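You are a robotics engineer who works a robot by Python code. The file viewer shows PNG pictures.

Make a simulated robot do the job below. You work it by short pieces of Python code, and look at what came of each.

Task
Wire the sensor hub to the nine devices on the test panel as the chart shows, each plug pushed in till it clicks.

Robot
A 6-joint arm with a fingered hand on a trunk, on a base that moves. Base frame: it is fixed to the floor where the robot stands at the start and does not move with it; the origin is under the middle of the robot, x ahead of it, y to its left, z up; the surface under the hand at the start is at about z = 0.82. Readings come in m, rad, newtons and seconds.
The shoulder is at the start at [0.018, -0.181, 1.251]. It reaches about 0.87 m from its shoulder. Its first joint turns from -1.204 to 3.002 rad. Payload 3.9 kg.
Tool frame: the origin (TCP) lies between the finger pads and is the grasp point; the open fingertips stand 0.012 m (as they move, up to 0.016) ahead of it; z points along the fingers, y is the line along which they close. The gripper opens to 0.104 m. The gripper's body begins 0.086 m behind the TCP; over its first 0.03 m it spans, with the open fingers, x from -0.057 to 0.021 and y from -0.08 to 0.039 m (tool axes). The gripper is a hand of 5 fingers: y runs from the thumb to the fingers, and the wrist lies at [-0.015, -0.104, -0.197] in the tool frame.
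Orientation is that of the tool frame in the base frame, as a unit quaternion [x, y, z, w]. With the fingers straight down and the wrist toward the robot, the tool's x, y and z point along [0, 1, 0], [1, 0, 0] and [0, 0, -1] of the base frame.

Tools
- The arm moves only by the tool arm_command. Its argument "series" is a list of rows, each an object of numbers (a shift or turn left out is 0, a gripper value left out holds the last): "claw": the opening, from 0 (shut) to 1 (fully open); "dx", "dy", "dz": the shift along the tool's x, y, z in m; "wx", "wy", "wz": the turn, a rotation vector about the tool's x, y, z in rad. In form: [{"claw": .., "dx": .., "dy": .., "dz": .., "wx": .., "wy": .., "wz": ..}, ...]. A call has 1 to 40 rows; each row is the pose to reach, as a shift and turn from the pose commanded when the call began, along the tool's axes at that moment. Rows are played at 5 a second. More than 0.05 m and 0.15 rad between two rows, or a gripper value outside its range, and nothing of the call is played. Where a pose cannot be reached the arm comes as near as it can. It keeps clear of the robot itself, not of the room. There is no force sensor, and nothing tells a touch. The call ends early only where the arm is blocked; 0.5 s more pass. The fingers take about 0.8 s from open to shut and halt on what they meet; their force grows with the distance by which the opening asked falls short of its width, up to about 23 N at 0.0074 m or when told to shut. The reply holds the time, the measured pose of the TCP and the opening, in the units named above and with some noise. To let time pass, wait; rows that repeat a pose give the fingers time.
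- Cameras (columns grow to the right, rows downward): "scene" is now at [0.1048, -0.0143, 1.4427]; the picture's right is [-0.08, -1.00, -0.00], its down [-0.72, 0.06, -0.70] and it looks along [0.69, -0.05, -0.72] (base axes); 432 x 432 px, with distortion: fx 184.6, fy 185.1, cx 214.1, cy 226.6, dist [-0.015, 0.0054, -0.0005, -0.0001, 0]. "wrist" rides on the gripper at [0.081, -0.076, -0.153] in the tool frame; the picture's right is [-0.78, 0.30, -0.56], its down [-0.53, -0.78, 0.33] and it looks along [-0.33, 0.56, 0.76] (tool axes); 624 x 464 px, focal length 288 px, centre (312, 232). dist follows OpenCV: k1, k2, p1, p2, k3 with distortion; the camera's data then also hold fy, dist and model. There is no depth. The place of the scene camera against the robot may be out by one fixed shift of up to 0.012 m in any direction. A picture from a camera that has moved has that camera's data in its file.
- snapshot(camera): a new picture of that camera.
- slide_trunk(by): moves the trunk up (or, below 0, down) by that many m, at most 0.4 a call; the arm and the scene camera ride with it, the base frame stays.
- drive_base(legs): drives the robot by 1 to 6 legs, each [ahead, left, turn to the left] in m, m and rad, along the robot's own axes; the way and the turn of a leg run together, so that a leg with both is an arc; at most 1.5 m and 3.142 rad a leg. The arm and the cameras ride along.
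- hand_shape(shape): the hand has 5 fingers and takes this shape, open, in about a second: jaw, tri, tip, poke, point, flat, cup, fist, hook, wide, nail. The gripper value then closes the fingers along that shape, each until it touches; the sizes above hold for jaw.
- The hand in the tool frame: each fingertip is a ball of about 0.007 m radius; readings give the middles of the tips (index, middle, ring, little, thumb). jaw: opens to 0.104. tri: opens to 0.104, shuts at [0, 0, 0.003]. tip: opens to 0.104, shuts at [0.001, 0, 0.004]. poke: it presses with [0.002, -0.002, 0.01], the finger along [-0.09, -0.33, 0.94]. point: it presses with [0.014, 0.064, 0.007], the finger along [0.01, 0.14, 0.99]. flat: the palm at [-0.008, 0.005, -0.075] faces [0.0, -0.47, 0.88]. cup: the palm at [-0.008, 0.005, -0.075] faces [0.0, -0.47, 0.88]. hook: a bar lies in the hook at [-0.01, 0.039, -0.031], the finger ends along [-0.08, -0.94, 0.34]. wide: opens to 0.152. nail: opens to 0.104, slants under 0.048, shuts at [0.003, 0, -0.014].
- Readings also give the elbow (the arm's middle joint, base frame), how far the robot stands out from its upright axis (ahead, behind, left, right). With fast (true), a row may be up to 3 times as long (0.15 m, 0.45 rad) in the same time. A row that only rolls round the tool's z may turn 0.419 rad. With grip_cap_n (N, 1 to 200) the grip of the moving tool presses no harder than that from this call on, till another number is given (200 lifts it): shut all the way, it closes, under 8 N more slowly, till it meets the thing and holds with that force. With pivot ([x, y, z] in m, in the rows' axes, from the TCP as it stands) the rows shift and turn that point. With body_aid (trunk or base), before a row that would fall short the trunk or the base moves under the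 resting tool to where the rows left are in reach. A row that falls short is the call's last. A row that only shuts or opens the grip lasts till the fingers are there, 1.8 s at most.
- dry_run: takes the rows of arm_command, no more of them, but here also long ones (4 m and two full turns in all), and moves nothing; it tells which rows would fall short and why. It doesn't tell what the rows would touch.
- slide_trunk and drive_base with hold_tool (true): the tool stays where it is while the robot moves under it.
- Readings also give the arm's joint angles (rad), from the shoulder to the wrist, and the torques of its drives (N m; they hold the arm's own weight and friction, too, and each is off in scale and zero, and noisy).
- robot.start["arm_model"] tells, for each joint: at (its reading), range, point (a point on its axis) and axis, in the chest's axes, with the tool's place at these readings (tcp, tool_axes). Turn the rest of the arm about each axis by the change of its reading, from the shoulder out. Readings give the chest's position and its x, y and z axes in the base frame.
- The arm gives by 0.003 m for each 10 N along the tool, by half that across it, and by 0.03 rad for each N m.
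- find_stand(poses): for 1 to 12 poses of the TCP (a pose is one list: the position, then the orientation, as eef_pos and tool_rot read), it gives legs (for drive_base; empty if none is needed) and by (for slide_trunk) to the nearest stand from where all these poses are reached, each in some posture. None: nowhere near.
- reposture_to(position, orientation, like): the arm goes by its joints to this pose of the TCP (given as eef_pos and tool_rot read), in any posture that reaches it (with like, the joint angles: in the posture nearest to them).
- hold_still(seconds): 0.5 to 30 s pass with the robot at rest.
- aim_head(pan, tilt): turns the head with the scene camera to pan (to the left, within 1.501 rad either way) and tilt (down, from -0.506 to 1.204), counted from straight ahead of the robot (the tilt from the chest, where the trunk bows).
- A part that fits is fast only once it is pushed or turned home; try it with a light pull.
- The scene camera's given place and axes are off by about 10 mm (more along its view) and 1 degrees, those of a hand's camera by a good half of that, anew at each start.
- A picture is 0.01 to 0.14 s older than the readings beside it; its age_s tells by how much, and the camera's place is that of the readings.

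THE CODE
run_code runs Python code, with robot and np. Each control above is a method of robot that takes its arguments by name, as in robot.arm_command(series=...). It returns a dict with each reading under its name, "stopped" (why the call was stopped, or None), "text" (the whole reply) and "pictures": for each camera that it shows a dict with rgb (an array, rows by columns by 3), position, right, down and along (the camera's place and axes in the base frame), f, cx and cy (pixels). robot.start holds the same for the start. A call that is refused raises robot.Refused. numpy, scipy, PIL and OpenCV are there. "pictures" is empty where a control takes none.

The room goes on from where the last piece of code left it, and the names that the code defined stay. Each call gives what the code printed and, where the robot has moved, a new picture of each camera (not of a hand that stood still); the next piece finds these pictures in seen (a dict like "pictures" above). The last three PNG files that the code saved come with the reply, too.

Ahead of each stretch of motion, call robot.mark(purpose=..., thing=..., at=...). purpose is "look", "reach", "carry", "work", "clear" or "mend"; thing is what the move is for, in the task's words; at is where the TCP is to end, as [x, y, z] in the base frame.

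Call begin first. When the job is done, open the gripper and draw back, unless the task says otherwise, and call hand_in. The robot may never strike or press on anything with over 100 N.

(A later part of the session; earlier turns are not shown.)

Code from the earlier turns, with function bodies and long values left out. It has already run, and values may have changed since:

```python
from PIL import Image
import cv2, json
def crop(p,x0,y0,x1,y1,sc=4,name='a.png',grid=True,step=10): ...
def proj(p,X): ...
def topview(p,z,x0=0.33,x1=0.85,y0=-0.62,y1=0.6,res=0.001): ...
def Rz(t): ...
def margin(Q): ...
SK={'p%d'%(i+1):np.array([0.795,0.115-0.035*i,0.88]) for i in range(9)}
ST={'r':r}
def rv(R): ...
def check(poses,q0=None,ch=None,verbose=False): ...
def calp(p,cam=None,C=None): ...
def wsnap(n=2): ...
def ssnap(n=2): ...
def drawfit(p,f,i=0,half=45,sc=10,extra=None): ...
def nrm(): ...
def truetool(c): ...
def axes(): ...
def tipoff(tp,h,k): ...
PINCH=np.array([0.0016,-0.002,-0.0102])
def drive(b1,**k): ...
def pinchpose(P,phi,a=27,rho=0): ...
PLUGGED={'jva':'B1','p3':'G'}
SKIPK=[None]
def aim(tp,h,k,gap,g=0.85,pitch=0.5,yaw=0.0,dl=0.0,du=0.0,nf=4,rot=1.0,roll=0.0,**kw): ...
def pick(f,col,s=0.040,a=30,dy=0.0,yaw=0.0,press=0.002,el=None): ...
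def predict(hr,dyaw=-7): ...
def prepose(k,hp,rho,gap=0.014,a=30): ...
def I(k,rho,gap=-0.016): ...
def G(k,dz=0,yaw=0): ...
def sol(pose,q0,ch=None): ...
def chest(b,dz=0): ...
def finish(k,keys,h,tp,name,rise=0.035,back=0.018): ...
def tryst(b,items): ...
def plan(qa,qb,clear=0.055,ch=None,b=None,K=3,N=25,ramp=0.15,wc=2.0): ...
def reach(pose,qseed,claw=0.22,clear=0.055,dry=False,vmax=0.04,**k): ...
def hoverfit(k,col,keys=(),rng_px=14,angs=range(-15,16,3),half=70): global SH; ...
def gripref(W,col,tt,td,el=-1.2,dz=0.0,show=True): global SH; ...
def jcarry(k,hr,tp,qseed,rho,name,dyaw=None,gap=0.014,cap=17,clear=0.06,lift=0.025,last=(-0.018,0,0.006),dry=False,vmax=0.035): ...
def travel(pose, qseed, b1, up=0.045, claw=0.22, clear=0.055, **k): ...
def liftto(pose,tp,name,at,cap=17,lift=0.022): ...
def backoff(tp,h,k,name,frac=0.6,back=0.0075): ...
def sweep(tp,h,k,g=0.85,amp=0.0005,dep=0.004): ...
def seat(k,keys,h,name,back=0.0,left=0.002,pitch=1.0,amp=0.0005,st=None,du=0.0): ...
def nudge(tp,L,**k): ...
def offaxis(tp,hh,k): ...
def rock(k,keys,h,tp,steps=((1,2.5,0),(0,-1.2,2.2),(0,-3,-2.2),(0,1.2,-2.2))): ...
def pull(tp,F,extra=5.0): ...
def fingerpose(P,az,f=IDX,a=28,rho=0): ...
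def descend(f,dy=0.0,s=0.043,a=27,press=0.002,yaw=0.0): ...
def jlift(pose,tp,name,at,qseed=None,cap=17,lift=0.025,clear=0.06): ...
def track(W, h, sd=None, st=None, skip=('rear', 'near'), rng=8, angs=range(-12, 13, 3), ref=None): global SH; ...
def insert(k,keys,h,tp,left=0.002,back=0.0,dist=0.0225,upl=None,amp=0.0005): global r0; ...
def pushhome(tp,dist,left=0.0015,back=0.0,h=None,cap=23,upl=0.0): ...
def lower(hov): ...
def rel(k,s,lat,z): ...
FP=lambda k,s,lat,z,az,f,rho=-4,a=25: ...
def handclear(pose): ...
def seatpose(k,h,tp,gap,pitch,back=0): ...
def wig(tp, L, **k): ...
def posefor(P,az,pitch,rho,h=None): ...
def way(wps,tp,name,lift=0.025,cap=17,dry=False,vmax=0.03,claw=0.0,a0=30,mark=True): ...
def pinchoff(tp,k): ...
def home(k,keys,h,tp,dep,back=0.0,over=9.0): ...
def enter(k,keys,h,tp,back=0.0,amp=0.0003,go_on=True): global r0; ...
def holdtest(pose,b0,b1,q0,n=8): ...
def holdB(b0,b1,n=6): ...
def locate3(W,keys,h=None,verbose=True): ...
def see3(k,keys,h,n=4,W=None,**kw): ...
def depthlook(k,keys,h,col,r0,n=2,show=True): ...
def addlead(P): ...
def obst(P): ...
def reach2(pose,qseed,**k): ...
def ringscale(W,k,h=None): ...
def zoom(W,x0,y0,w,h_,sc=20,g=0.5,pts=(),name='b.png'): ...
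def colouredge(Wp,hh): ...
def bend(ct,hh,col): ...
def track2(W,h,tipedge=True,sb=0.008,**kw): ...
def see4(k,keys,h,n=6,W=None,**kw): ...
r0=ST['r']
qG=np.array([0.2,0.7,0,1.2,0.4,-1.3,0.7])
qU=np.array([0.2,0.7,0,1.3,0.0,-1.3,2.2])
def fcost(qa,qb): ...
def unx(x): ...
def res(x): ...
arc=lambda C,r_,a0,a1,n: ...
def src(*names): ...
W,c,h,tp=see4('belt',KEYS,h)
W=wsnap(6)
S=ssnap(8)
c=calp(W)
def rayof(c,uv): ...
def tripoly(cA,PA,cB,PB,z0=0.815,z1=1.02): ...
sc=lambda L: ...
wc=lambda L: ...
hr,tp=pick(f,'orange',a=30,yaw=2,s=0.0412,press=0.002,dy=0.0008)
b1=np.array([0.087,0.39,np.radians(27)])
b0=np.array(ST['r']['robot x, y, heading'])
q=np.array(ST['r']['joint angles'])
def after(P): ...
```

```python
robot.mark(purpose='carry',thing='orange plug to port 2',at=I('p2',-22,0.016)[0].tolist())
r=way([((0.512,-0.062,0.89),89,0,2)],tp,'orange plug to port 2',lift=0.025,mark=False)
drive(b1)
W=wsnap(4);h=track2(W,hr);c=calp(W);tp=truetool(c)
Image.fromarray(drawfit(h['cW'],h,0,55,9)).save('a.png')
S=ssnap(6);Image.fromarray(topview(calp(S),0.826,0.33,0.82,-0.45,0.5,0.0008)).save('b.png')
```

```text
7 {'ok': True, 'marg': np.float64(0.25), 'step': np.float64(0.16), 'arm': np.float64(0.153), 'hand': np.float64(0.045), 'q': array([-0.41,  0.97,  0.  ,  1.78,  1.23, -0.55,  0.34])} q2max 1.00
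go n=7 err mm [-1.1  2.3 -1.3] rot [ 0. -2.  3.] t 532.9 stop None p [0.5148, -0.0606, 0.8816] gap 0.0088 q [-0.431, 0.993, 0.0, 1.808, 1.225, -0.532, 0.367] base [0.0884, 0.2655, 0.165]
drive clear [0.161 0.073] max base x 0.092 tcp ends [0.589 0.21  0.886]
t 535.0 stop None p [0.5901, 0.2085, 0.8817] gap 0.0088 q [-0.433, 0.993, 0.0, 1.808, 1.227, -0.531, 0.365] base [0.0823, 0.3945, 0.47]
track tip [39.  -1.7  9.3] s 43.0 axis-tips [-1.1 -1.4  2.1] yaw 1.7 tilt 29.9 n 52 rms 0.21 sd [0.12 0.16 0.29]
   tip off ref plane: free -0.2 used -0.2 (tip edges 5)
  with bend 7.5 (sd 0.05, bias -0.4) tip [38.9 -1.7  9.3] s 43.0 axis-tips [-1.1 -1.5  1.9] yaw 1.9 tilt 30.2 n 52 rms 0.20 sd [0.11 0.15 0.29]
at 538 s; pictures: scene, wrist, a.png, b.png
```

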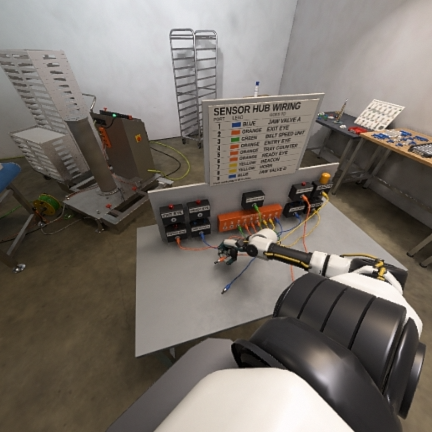

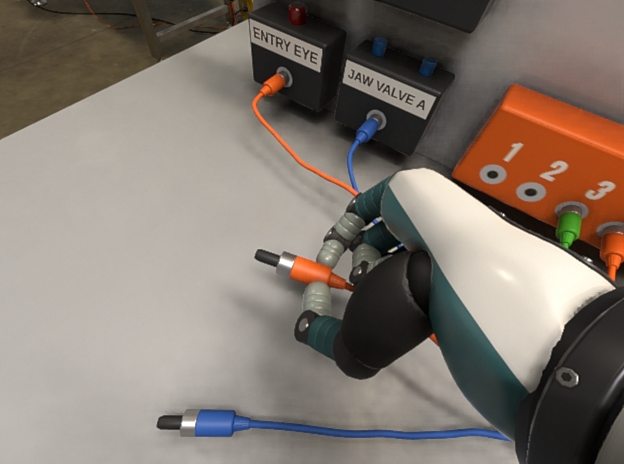

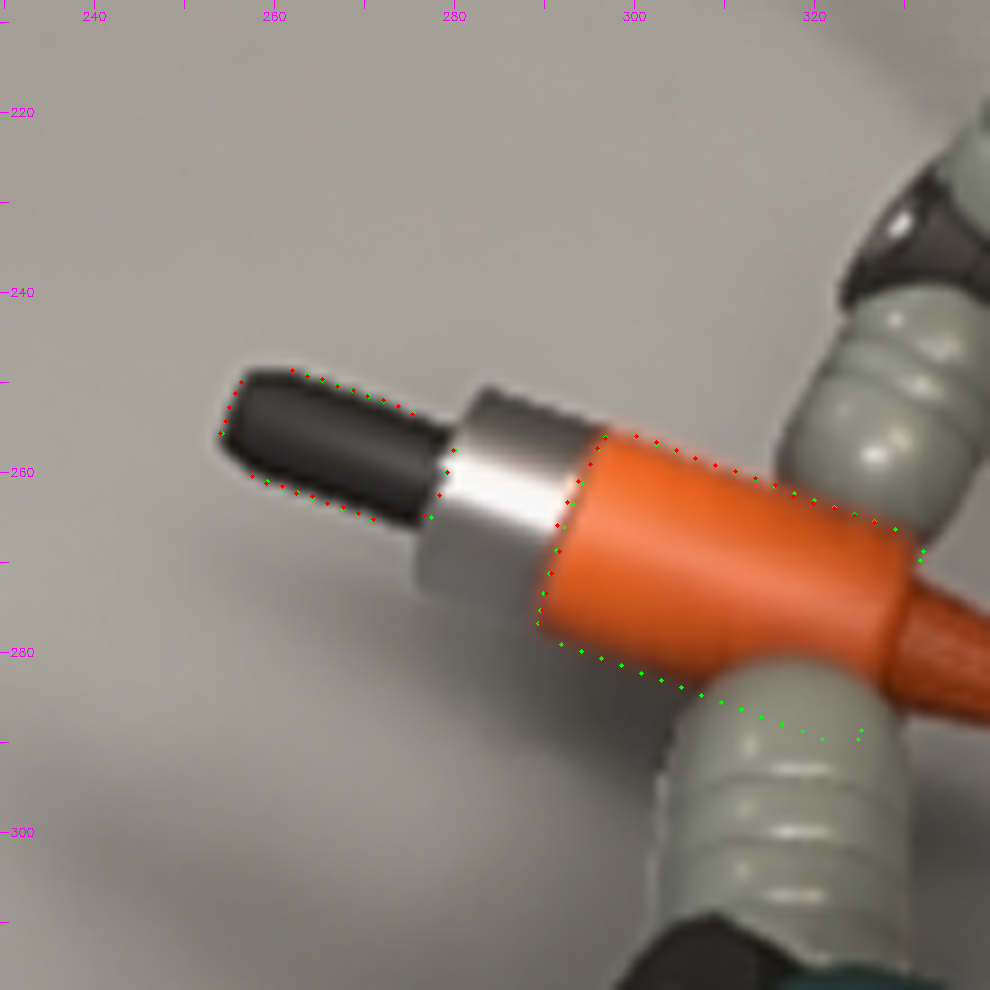

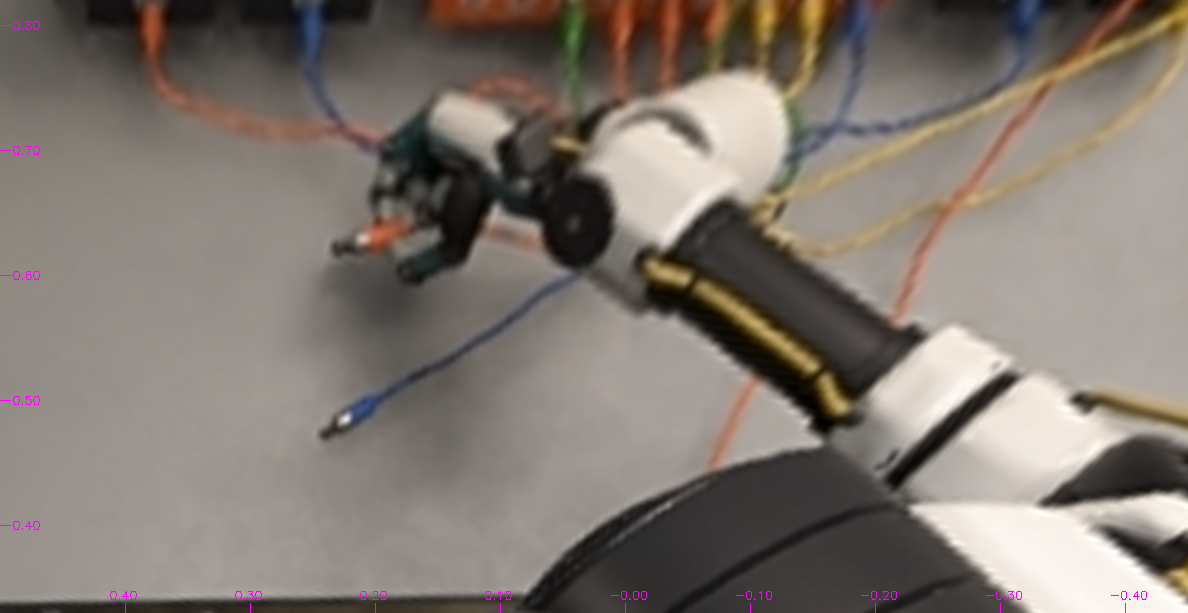

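```python
hp=predict(h,-1.0);pre=prepose('p2',hp,-22,0.016)
wps=[((0.608,0.187,0.912),68,0,-4),((0.662,0.137,0.922),24,0,-14),(pre[0]+[-0.008,0.002,0.034],pre[1]),pre]
PP=way(wps,tp,'orange plug to port 2',lift=0,dry=True)
print(np.array([p+R@PINCH for p,R in PP]).round(3)[::2])
r=way(wps,tp,'orange plug to port 2',lift=0,mark=False)
KEYS=['p1','p2']
W,c,h,tp=see4('p2',KEYS,hp)
```

```text
23 {'ok': True, 'marg': np.float64(0.1), 'step': np.float64(0.19), 'arm': np.float64(0.046), 'hand': np.float64(0.034), 'q': array([ 0.32,  0.3 ,  0.  ,  0.81, -0.94, -1.22,  2.43])} q2max 0.99
[[0.59  0.203 0.891]
 [0.586 0.2   0.895]
 [0.582 0.202 0.902]
 [0.584 0.203 0.907]
 [0.602 0.192 0.909]
 [0.624 0.175 0.912]
 [0.641 0.158 0.915]
 [0.655 0.144 0.919]
 [0.672 0.13  0.922]
 [0.701 0.11  0.917]
 [0.725 0.094 0.893]
 [0.73  0.094 0.865]]
23 {'ok': True, 'marg': np.float64(0.1), 'step': np.float64(0.19), 'arm': np.float64(0.046), 'hand': np.float64(0.034), 'q': array([ 0.32,  0.3 ,  0.  ,  0.81, -0.94, -1.22,  2.43])} q2max 0.99
go n=23 err mm [ 0.1 -0.2  2. ] rot [-1.  2. -1.] t 543.5 stop None p [0.7337, 0.0885, 0.8553] gap 0.0088 q [0.304, 0.3, 0.0, 0.838, -0.932, -1.23, 2.419] base [0.0823, 0.3944, 0.47]
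track tip [38.8 -2.2  9.9] s 43.2 axis-tips [-1.3 -1.4  2.3] yaw 1.8 tilt 30.9 n 44 rms 0.24 sd [0.14 0.16 0.32]
   tip off ref plane: free 0.5 used 0.5 (tip edges 5)
  with bend 9.1 (sd 0.05, bias -0.4) tip [38.6 -2.1 10.1] s 43.2 axis-tips [-1.2 -1.6  2. ] yaw 2.2 tilt 31.7 n 44 rms 0.23 sd [0.12 0.16 0.33]
rings {'p1': 0.01, 'p2': 0.02} e [ 0.1 -0.2 -0.4 -0.2  0.4  0.3] sd z 0.6
tip vs p2: gap 15.7 left -2.9 up -1.5 | axis yaw -3.6 pitch 0.2
at 544 s; pictures: scene, wrist, a.png
```

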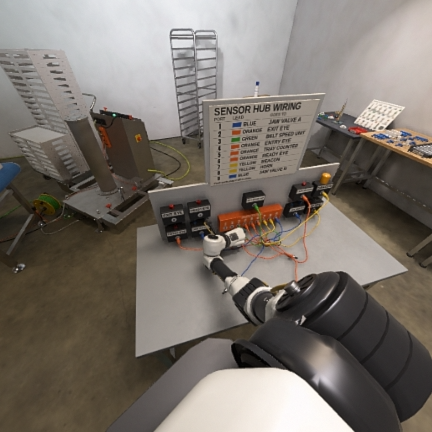

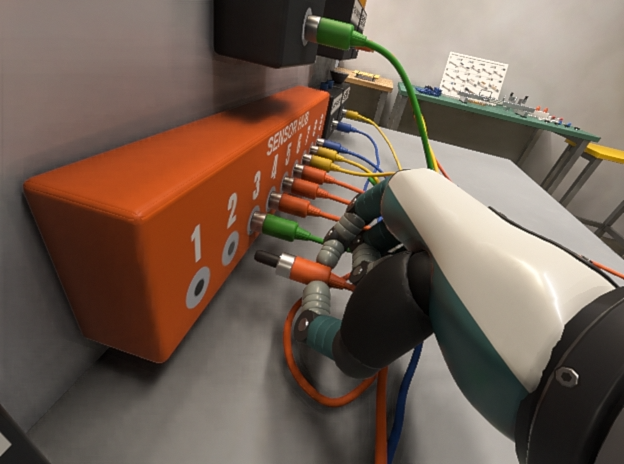

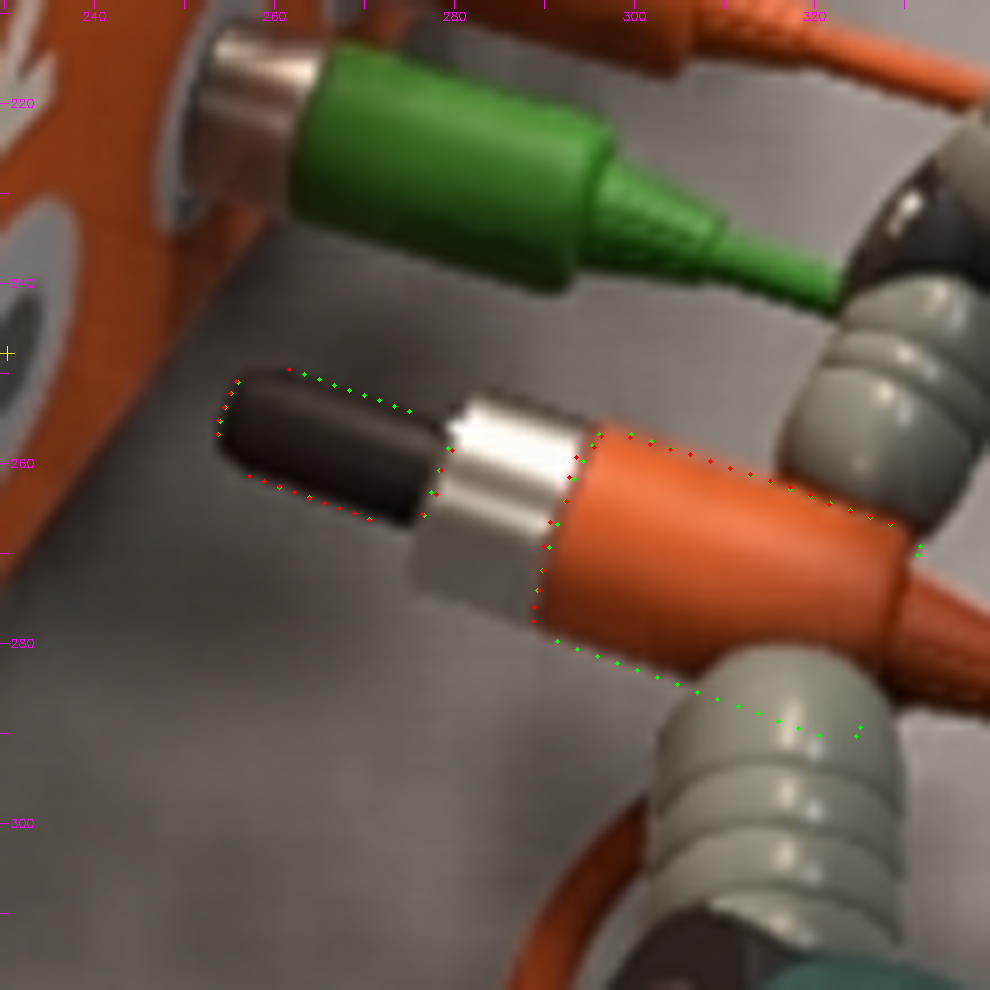

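```python
SKIPK[0]=None
print(check([seatpose('p2',h,tp,-0.018,0,0)]))
robot.mark(purpose='work',thing='orange plug into port 2',at=(tp[0]+0.032*nrm()).tolist())
r=aim(tp,h,'p2',0.004,g=0.95,pitch=1.0,yaw=-0.5)
W,c,h,tp=see4('p2',KEYS,h)
```

```text
{'ok': True, 'marg': np.float64(0.29), 'step': np.float64(0.19), 'arm': np.float64(0.047), 'hand': np.float64(0.02), 'q': array([ 0.42,  0.32,  0.  ,  0.64, -0.98, -1.09,  2.45])}
min hand clear 0.026 seated 0.019
go n=5 err mm [ 0.8 -2.4 -2.9] rot [4. 3. 3.] t 545.6 stop None p [0.7446, 0.0904, 0.8593] gap 0.0088 q [0.304, 0.312, 0.0, 0.833, -0.951, -1.173, 2.416] base [0.0823, 0.3944, 0.47]
  tips [0.0036, 0.0099, -0.0144] [0.0025, -0.0142, -0.0148]
track tip [38.7 -2.  10. ] s 43.2 axis-tips [-1.4 -1.4  2.5] yaw 2.0 tilt 30.7 n 47 rms 0.28 sd [0.12 0.16 0.32]
   tip off ref plane: free 0.6 used 0.5 (tip edges 5)
  with bend 10.6 (sd 0.06, bias -0.4) tip [38.2 -1.5 10.8] s 43.3 axis-tips [-1.2 -1.7  2. ] yaw 3.1 tilt 32.9 n 47 rms 0.34 sd [0.13 0.17 0.35]
rings {'p1': 0.06, 'p2': 0.08} e [-1.5  0.9 -0.1 -2.1  1.   1.5] sd z 0.6
tip vs p2: gap 4.3 left -0.4 up 0.8 | axis yaw -1.7 pitch 0.2
at 546 s; pictures: scene, wrist, a.png
```

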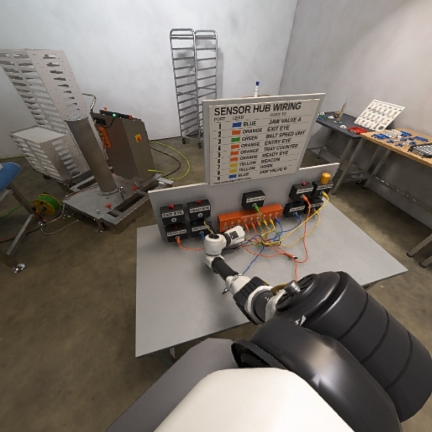

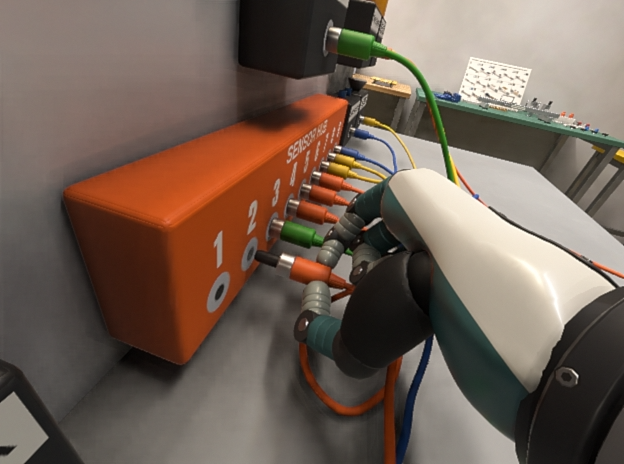

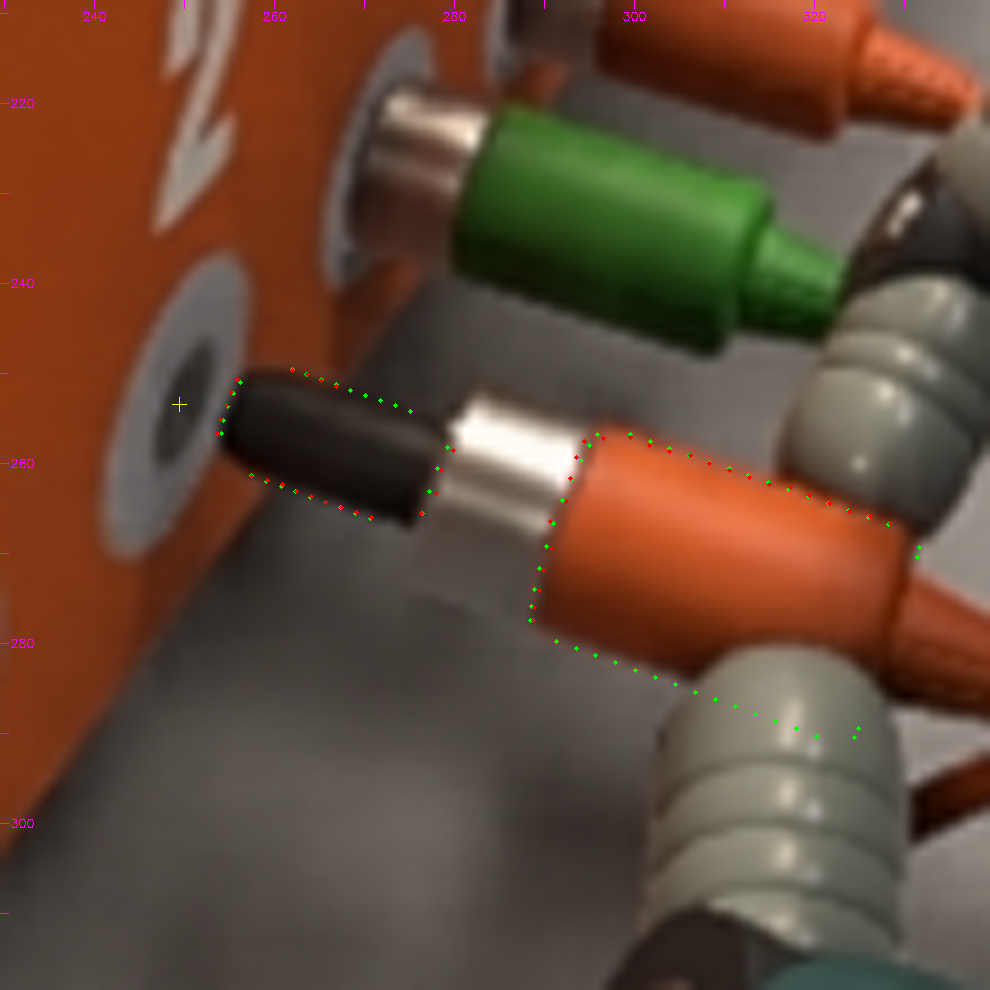

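```python
h['tip']=np.array([0.03855,-0.00185,0.01025]);h['d']=(h['tip']-h['mid'])/np.linalg.norm(h['tip']-h['mid']);h['mid']=h['tip']-0.038*h['d']
print(tipoff(tp,h,'p2')*1e3,np.degrees(np.arctan2(h['d'][2],h['d'][0])))
W,c,tp,dep=enter('p2',KEYS,h,tp,back=0.0)
```

```text
[4.3638 0.1306 1.3487] 31.8671167713458
{'ok': True, 'marg': np.float64(0.39), 'step': np.float64(0.1), 'arm': np.float64(0.045), 'hand': np.float64(0.023), 'q': array([ 0.36,  0.32,  0.  ,  0.74, -0.97, -1.13,  2.44])} {'ok': True, 'marg': np.float64(0.3), 'step': np.float64(0.18), 'arm': np.float64(0.047), 'hand': np.float64(0.021), 'q': array([ 0.41,  0.32,  0.  ,  0.65, -0.98, -1.09,  2.44])}
go n=6 err mm [ 1.4 -0.9 -0.7] rot [ 2.  2. -0.] t 547.0 stop None p [0.7524, 0.0891, 0.8573] gap 0.0088 q [0.342, 0.312, 0.0, 0.77, -0.967, -1.15, 2.435] base [0.0823, 0.3944, 0.468]
  tips [0.0036, 0.0099, -0.0144] [0.0025, -0.0142, -0.0148]
depth 2.9 | slip 0.4 yaw 1.1 | tip left -1.3 up -0.3 | rms 0.38 rings ['p1', 'p2'] | F [ 4.1 -1.1 -0.2]
pinch [-39.7  -1.6  -1.6] dl 1.0 du 1.8
go n=10 err mm [9.5 2.5 0.1] rot [ 5.  1. -2.] t 549.2 stop None p [0.7652, 0.0888, 0.8589] gap 0.0086 q [0.428, 0.311, 0.0, 0.637, -1.0, -1.117, 2.471] base [0.0821, 0.3944, 0.468]
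  tips [0.0042, 0.0112, -0.0132] [-0.0017, -0.0119, -0.0163]
depth 9.2 | slip 6.7 yaw -4.1 | tip left 2.1 up 1.3 | rms 0.37 rings ['p1', 'p2'] | F [24.1 -1.4 -2.4]
pinch fwd,left,up [-28.7  -2.6   1. ] yaw 2.3
at 549 s; pictures: scene, wrist, a.png
```

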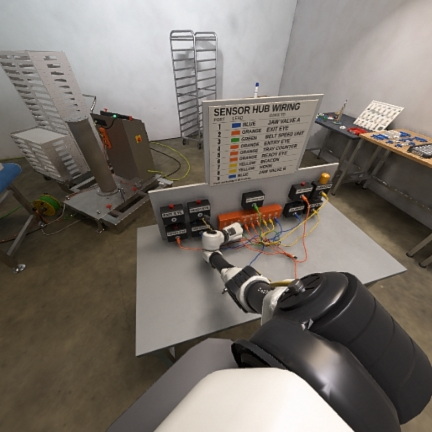

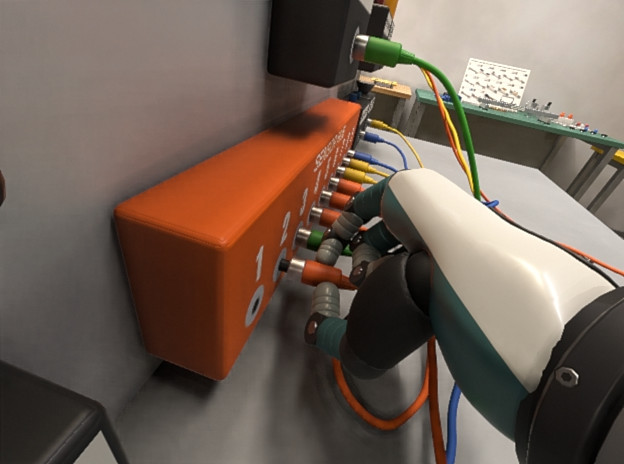

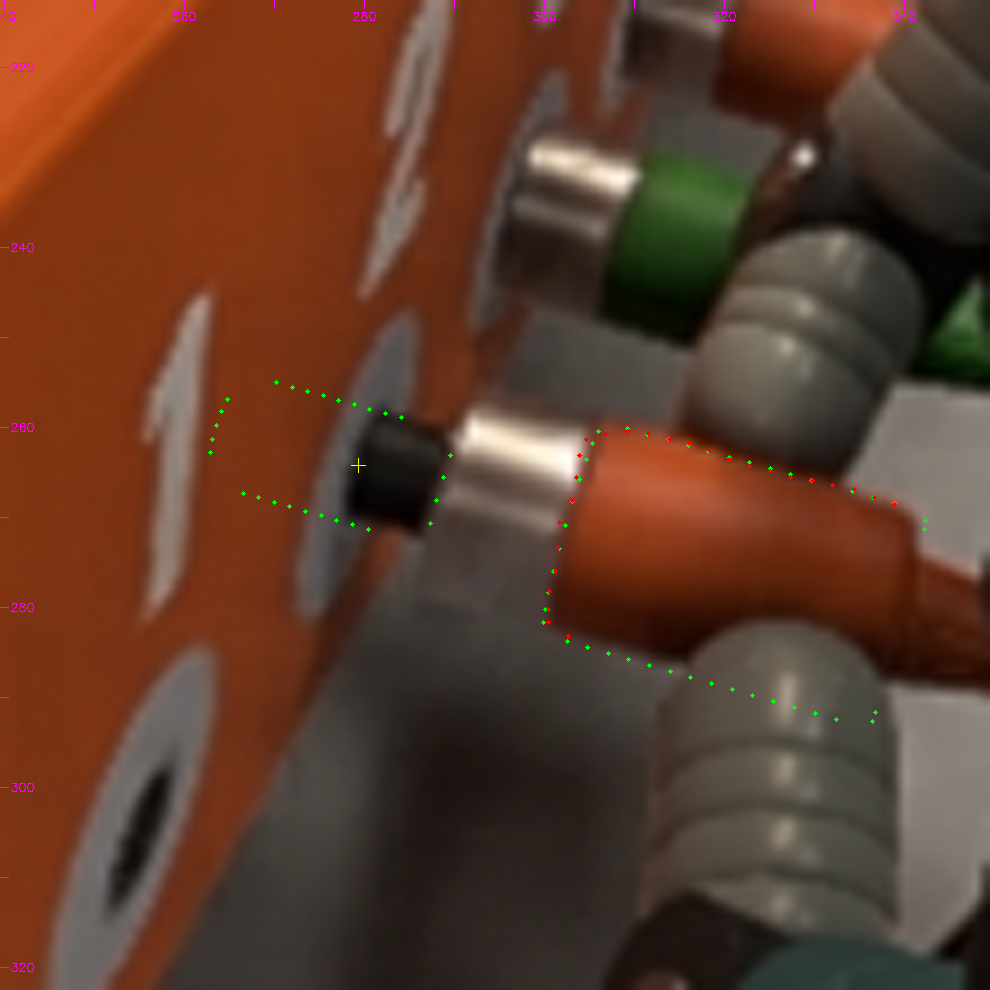

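```python
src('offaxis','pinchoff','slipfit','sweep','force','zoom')
W,c,hh,tp,dep=depthlook('p2',KEYS,h,'orange',r0,n=6);offaxis(tp,hh,'p2');print(pinchoff(tp,'p2'))
n,e1,up=axes()
ideal=dict(hh);ideal['tip']=tp[1].T@(SK['p2']+dep*n-tp[0]);ideal['d']=tp[1].T@n
def outline(c,tip,d,segs=((0.0,0.0165,0.0039),(0.0165,0.0252,0.0074),(0.0252,0.048,0.0074))):
    v=tip-c['position'];s=np.cross(d,v);s/=np.linalg.norm(s);return [proj(c,tip-x*d+sg*r*s) for a,b,r in segs for x in np.linspace(a,b,6) for sg in(-1,1)]
im=crop(W,260,230,360,310,sc=10,name=None)
for u in outline(c,SK['p2']+dep*n,n): cv2.circle(im,(int((u[0]-260+.5)*10),int((u[1]-230+.5)*10)),2,(0,255,255),-1)
Image.fromarray(im).save('b.png')
print(tp[1].T@n,tp[1].T@e1,tp[1].T@up)
```

```text
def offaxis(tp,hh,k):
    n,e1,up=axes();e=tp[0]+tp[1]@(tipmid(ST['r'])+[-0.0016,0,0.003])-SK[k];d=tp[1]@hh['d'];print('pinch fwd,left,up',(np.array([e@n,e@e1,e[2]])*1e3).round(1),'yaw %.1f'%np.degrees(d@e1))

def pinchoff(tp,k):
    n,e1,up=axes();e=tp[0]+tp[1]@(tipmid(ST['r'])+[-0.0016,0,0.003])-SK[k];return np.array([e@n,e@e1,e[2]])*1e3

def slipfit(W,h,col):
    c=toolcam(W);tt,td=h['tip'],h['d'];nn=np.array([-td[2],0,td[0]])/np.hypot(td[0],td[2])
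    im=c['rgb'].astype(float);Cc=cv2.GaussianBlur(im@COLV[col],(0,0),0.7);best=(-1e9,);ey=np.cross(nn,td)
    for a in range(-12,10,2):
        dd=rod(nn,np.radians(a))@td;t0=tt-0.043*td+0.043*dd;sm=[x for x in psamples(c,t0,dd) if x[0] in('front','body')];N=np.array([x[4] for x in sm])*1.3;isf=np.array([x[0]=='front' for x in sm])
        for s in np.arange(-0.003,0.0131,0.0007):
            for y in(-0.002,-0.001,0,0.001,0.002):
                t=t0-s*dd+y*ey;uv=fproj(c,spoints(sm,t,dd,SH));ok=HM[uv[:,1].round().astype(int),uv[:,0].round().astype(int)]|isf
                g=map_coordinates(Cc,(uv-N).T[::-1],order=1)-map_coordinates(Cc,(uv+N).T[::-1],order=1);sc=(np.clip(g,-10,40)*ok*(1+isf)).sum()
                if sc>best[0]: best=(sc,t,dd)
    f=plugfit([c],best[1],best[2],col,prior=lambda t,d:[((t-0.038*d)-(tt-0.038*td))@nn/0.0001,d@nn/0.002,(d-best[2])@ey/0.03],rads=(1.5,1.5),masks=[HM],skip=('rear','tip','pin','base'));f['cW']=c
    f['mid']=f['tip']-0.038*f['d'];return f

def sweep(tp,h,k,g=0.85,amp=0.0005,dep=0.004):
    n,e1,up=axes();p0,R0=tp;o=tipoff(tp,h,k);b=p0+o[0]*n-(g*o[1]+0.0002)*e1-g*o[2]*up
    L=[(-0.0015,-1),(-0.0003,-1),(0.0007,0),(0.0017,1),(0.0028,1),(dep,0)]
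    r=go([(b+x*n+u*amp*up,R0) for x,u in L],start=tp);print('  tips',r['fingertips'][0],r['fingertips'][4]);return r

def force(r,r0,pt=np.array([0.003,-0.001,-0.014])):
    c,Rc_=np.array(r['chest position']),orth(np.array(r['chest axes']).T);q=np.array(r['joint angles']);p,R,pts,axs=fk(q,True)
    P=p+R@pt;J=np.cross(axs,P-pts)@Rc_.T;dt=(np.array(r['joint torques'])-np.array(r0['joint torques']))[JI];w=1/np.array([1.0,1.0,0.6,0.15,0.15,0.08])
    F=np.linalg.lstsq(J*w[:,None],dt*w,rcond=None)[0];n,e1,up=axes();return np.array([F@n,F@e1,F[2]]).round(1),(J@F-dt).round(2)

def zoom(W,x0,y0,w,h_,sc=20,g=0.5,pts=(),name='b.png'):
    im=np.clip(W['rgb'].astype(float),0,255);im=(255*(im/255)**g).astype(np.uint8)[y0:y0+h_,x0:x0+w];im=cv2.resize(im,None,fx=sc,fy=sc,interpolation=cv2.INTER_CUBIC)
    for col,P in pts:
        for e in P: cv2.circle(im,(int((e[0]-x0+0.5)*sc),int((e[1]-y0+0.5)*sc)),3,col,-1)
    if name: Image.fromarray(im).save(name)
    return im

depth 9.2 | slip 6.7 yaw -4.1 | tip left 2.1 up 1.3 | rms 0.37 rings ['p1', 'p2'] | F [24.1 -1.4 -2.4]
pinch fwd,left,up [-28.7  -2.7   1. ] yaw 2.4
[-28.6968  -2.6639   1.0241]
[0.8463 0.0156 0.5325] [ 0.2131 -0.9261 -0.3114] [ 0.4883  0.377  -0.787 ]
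at 549 s; pictures: a.png, b.png
```

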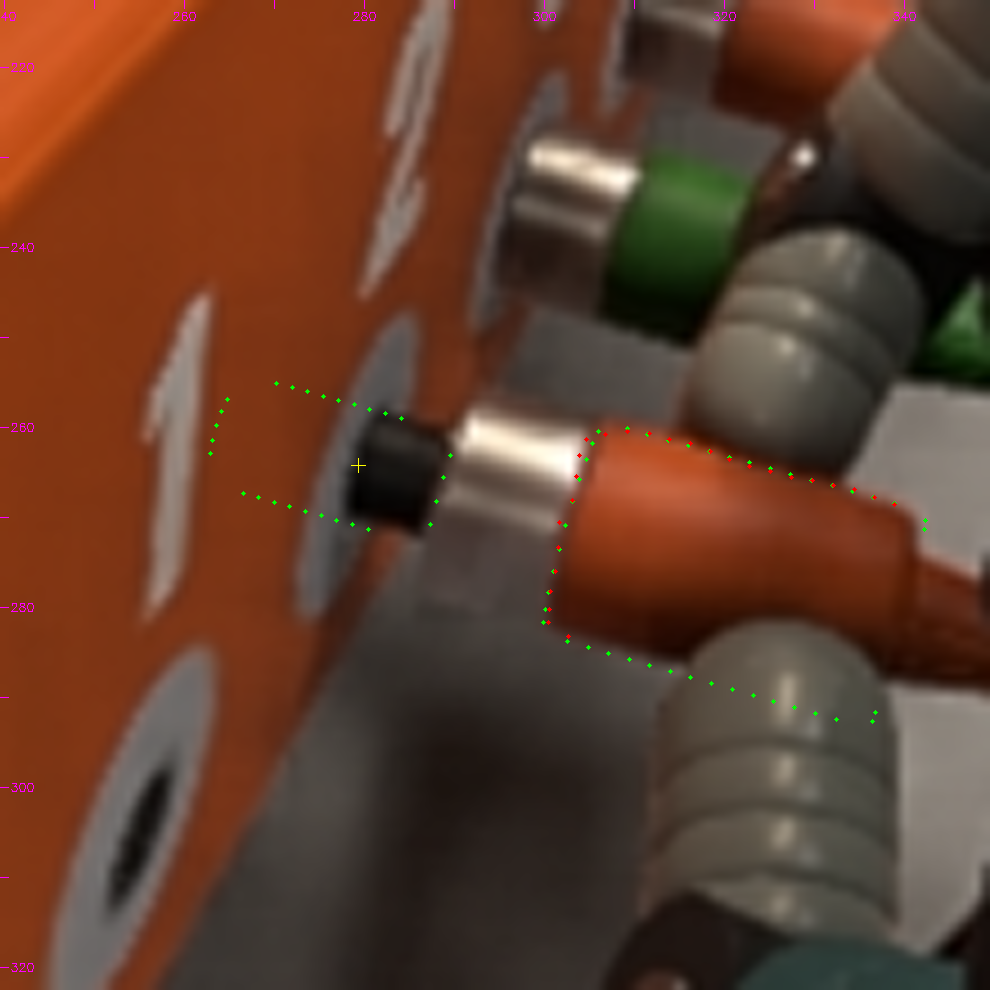

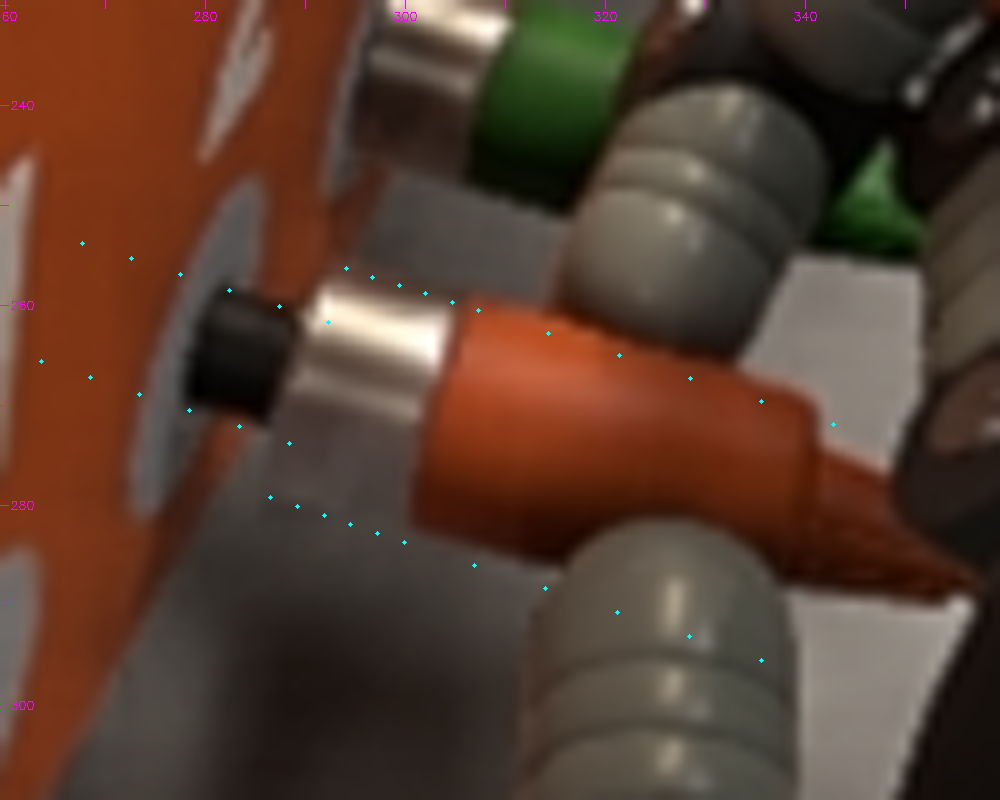

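```python
robot.mark(purpose='work',thing='orange plug into port 2',at=(tp[0]+0.007*nrm()).tolist())
r=wig(tp,[(-2.5,0.8,0,0,-1),(-3,1.6,-0.2,0,-2),(-1,2.2,-0.3,0,-2.5),(1,2.4,-0.3,0,-2.5),(1,2.4,-0.3,0,-2.5)],claw=0.0,grip_cap_n=23)
W,c,hh,tp,dep=depthlook('p2',KEYS,h,'orange',r0,n=3);offaxis(tp,hh,'p2')
im=crop(W,260,230,360,310,sc=10,name=None)
for u in outline(c,SK['p2']+dep*n,n): cv2.circle(im,(int((u[0]-260+.5)*10),int((u[1]-230+.5)*10)),2,(0,255,255),-1)
Image.fromarray(im).save('a.png')
```

```text
go n=5 err mm [-5.8 -0.8 -1.6] rot [-4. -6. -3.] t 550.4 stop None p [0.7717, 0.0921, 0.8601] gap 0.008 q [0.483, 0.3, 0.0, 0.559, -1.014, -1.138, 2.513] base [0.0825, 0.3943, 0.468]
  tips [0.0042, 0.0112, -0.0132] [-0.0017, -0.0119, -0.0163]
depth 16.1 | slip 6.1 yaw -4.7 | tip left 1.9 up 0.8 | rms 0.40 rings ['p1', 'p2'] | F [11.9  2.6 -1.5]
pinch fwd,left,up [-22.6  -1.3   0.4] yaw 0.3
at 550 s; pictures: scene, wrist, a.png
```

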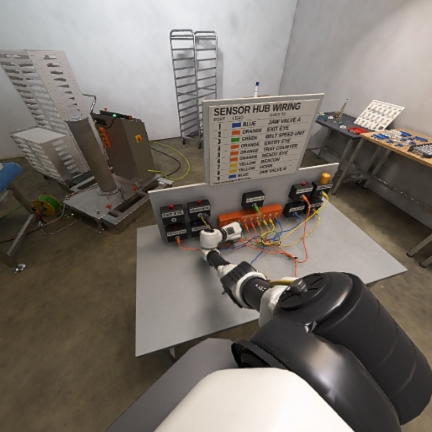

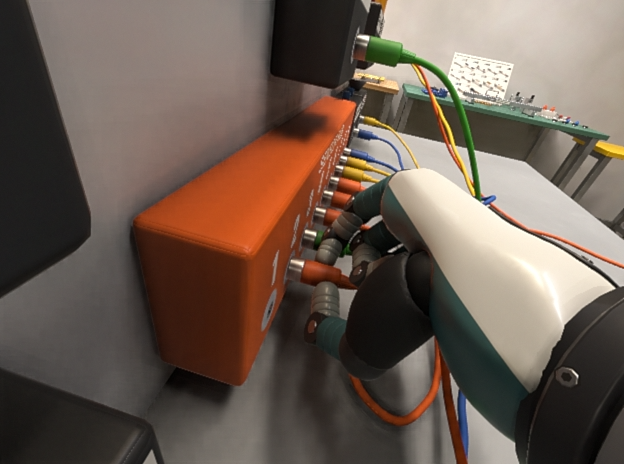

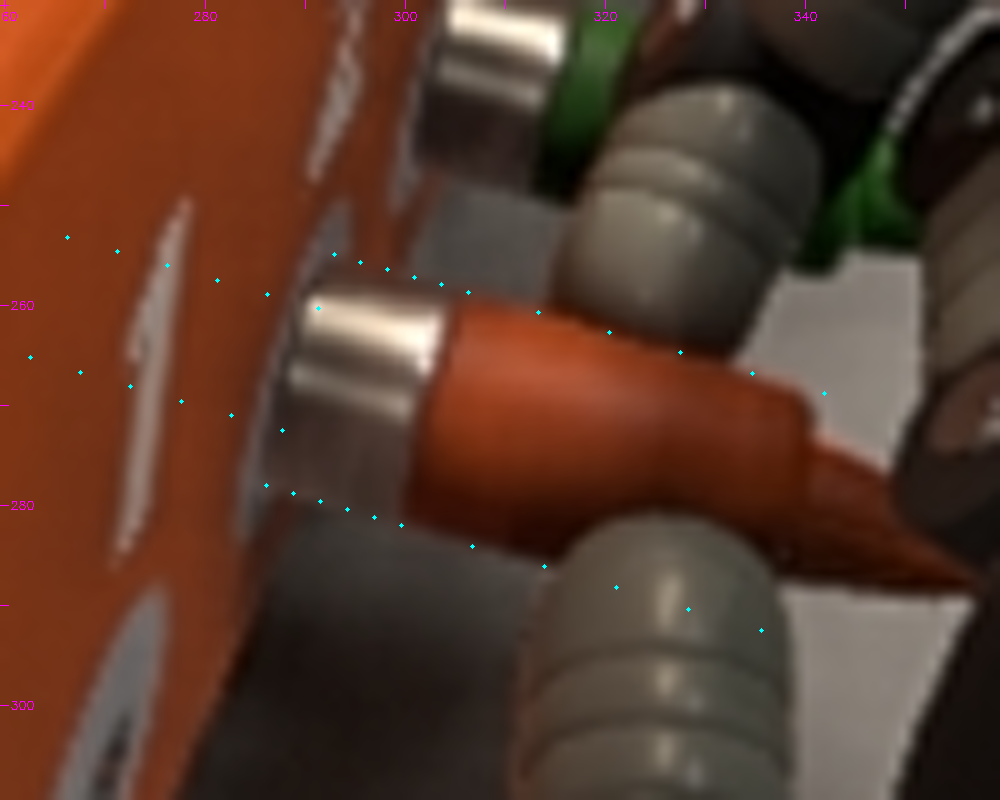

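```python
W,c,tp=finish('p2',KEYS,h,tp,'OB',0.035,0.015)
print(PLUGGED)
```

```text
go n=3 err mm [-7.4 -3.2 -2. ] rot [-3. -6.  8.] t 551.2 stop None p [0.7689, 0.0921, 0.8604] gap 0.0071 q [0.449, 0.302, 0.0, 0.625, -0.995, -1.154, 2.489] base [0.0825, 0.3943, 0.47]
depth 16.1 | slip 4.3 yaw -3.9 | tip left 2.7 up 1.6 | rms 0.40 rings ['p1', 'p2'] | F [-3.8  4.9  1.1]
go n=5 err mm [ 2.3 -2.6 -0.2] rot [2. 1. 4.] t 552.8 stop None p [0.7491, 0.1064, 0.8914] gap 0.0236 q [0.332, 0.293, 0.0, 0.927, -0.923, -1.288, 2.335] base [0.0823, 0.3944, 0.47]
HELD, released
rings {'p1': 0.0} e [ 0.2  0.9 -0.2 -0.4  0.  -0.1]
{'jva': 'B1', 'p3': 'G', 'p4': 'OD', 'p5': 'OA', 'p6': 'OC', 'p7': 'Y2', 'p8': 'Y1', 'p9': 'B2', 'entry': 'OD', 'jvb': 'B2', 'horn': 'Y1', 'tray': 'OA', 'beacon': 'Y2', 'belt': 'G', 'p2': 'OB'}
at 553 s; pictures: scene, wrist, a.png
```

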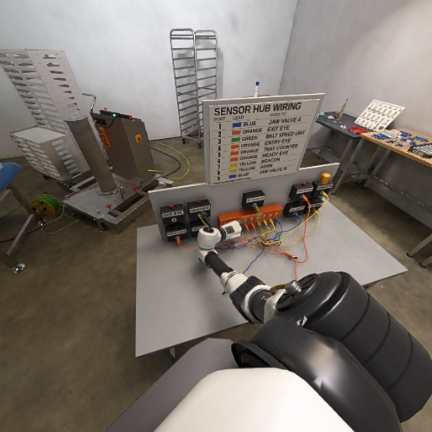

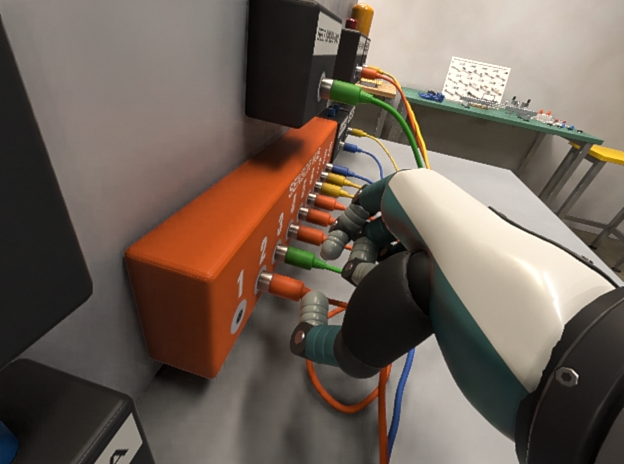

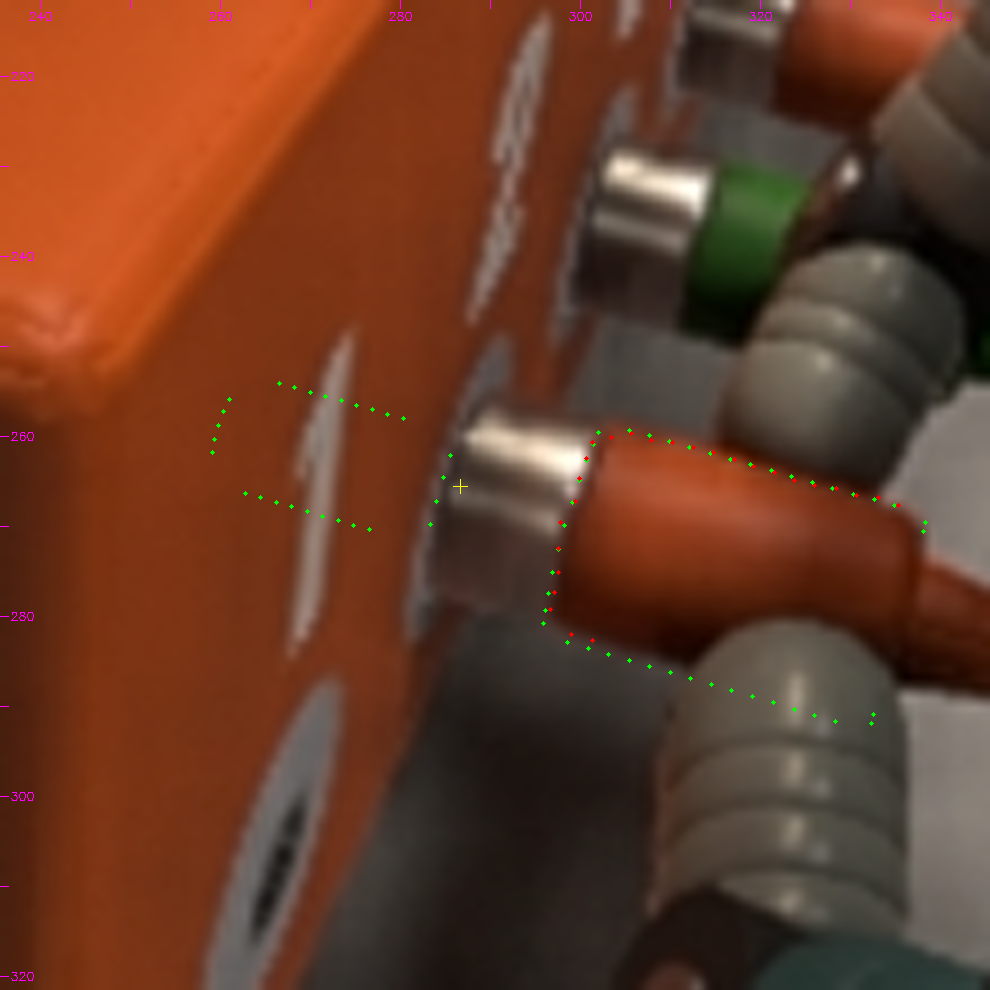

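```python
hov=G('B1a',0.03);b=np.array(ST['r']['robot x, y, heading']);q=tryst(b,[(hov,qG),(G('B1a'),qG)]);print(q.round(2))
PP=reach2(hov,qG,dry=True,clear=0.06);print(np.array([p+R@PINCH for p,R in PP]).round(3)[::3])
robot.mark(purpose='reach',thing='blue plug of the jaw valve A lead',at=G('B1a')[0].tolist())
r=reach2(hov,qG,claw=0.22,clear=0.06)
W,c,f=hoverfit('B1a','blue')
```

```text
[0.082 0.394] 27 ok m0.18 q2 1.04 cl0.140 | ok m0.28 q2 0.90 cl0.110
[-0.52  0.9   0.    1.73  1.63 -0.58 -0.35]
plan: short 0.001 len 0.33 z 0.845..0.896
24 {'ok': True, 'marg': np.float64(0.19), 'step': np.float64(0.16), 'arm': np.float64(0.082), 'hand': np.float64(0.033), 'q': array([-0.6 ,  1.02,  0.  ,  1.84,  1.64, -0.49, -0.24])}
[[0.735 0.106 0.896]
 [0.679 0.089 0.877]
 [0.647 0.09  0.873]
 [0.636 0.104 0.876]
 [0.626 0.127 0.881]
 [0.612 0.156 0.883]
 [0.584 0.19  0.881]
 [0.52  0.215 0.864]]
plan: short 0.001 len 0.33 z 0.845..0.896
24 {'ok': True, 'marg': np.float64(0.19), 'step': np.float64(0.16), 'arm': np.float64(0.082), 'hand': np.float64(0.033), 'q': array([-0.6 ,  1.02,  0.  ,  1.84,  1.64, -0.49, -0.24])}
go n=24 err mm [0.8 0.2 0.3] rot [ 1.  5. -3.] t 558.8 stop None p [0.493, 0.2145, 0.8444] gap 0.0236 q [-0.618, 1.028, 0.0, 1.871, 1.576, -0.471, -0.18] base [0.0823, 0.3944, 0.47]
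NO RINGS
plug [0.4696 0.2409 0.8245] z30 0.8246 [121.7  -0. ] n 48 rms 0.15 sc 2132 | in tool mid [-11.9  -4.9  17.2] [0.868 0.035 0.496]
at 559 s; pictures: scene, wrist, a.png
```

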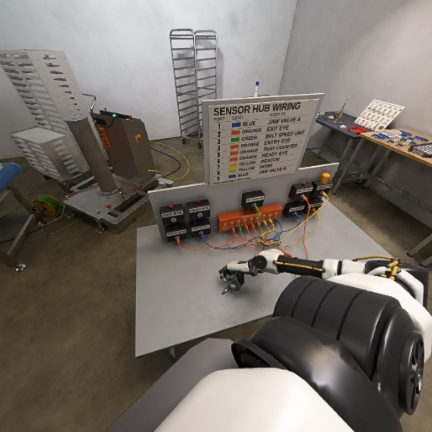

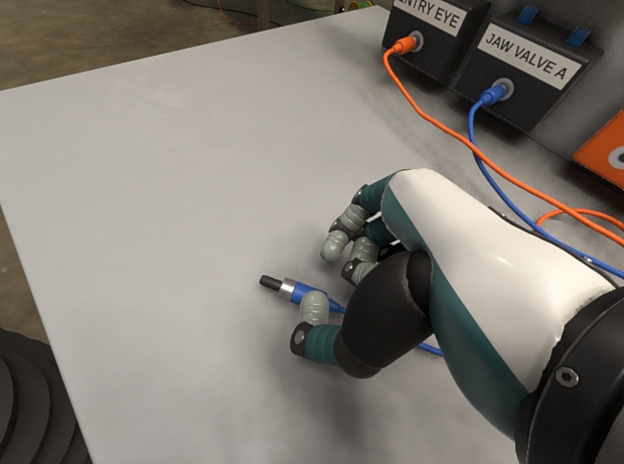

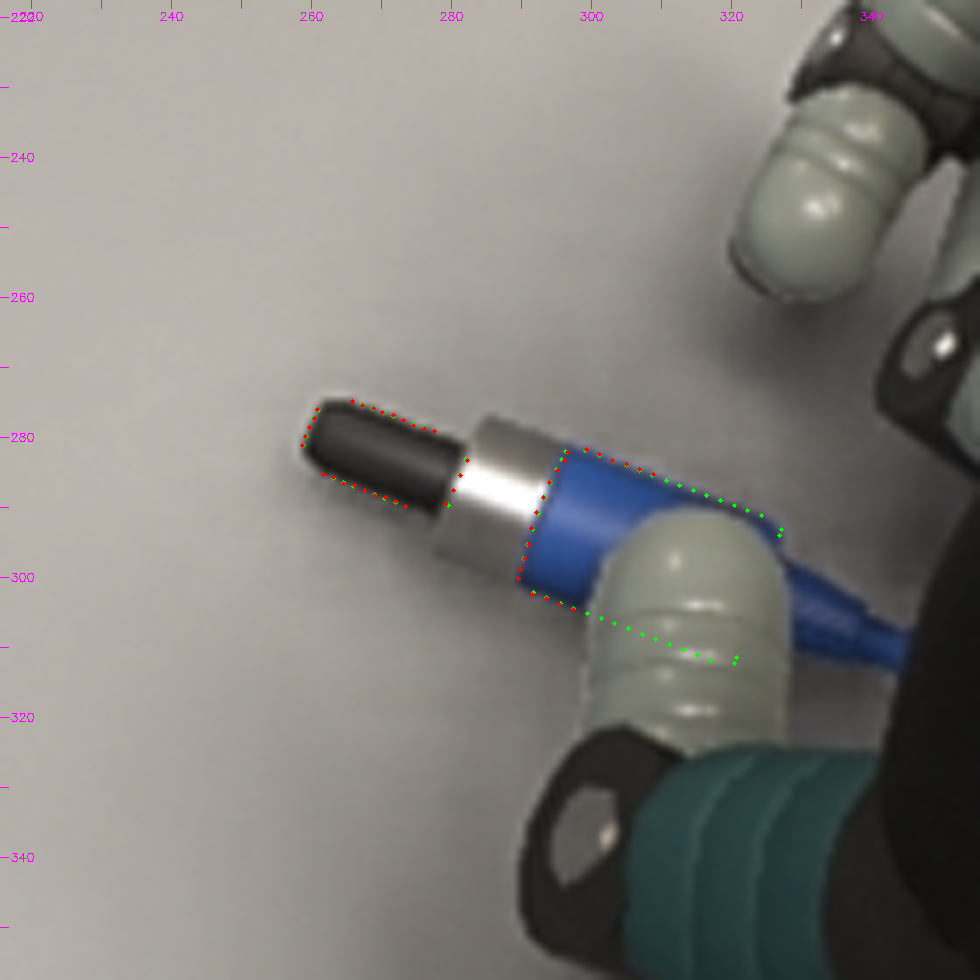

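```python
hr,tp=pick(f,'blue',a=30,yaw=1,s=0.040,press=0.002)
S=ssnap(8);Image.fromarray(topview(calp(S),0.826,0.33,0.82,-0.45,0.5,0.0008)).save('b.png')
crop(S,160,190,330,300,sc=7,name='c.png')
```

```text
go n=6 err mm [ 0.7 -0.7 -2.5] rot [ 3. -3. 10.] t 560.3 stop None p [0.4896, 0.2118, 0.8154] gap 0.0236 q [-0.539, 0.897, 0.0, 1.761, 1.59, -0.553, -0.309] base [0.0823, 0.3943, 0.468]
  tips [0.0016, 0.0188, -0.0142] [0.003, -0.0201, -0.0153] tq [1.78, 9.04, -0.29, 2.01, -0.54, 0.13, -0.01]
  F [ 1.5  2.1 -9.6]
closed gap 0.0106 [0.002, 0.0109, -0.0134] [0.0025, -0.014, -0.0158]
in hand tip [38.8 -1.6  4.4] mid [  4.5  -2.5 -12.1] yaw 1.4 tilt 25.7 n 52 rms 0.20 sd 0.64
ref tip [57.   0.4 20.4] s 64.9 axis-tips [-1.3 -1.   2.4] yaw 2.6 tilt 30.2 n 29 rms 0.34 sd [5.06 1.61 2.94]
  shape {'s1': 40.25, 's2': 49.11, 'rb': 8.4, 'rp': 4.02}
at 562 s; pictures: scene, wrist, a.png, b.png, c.png
```

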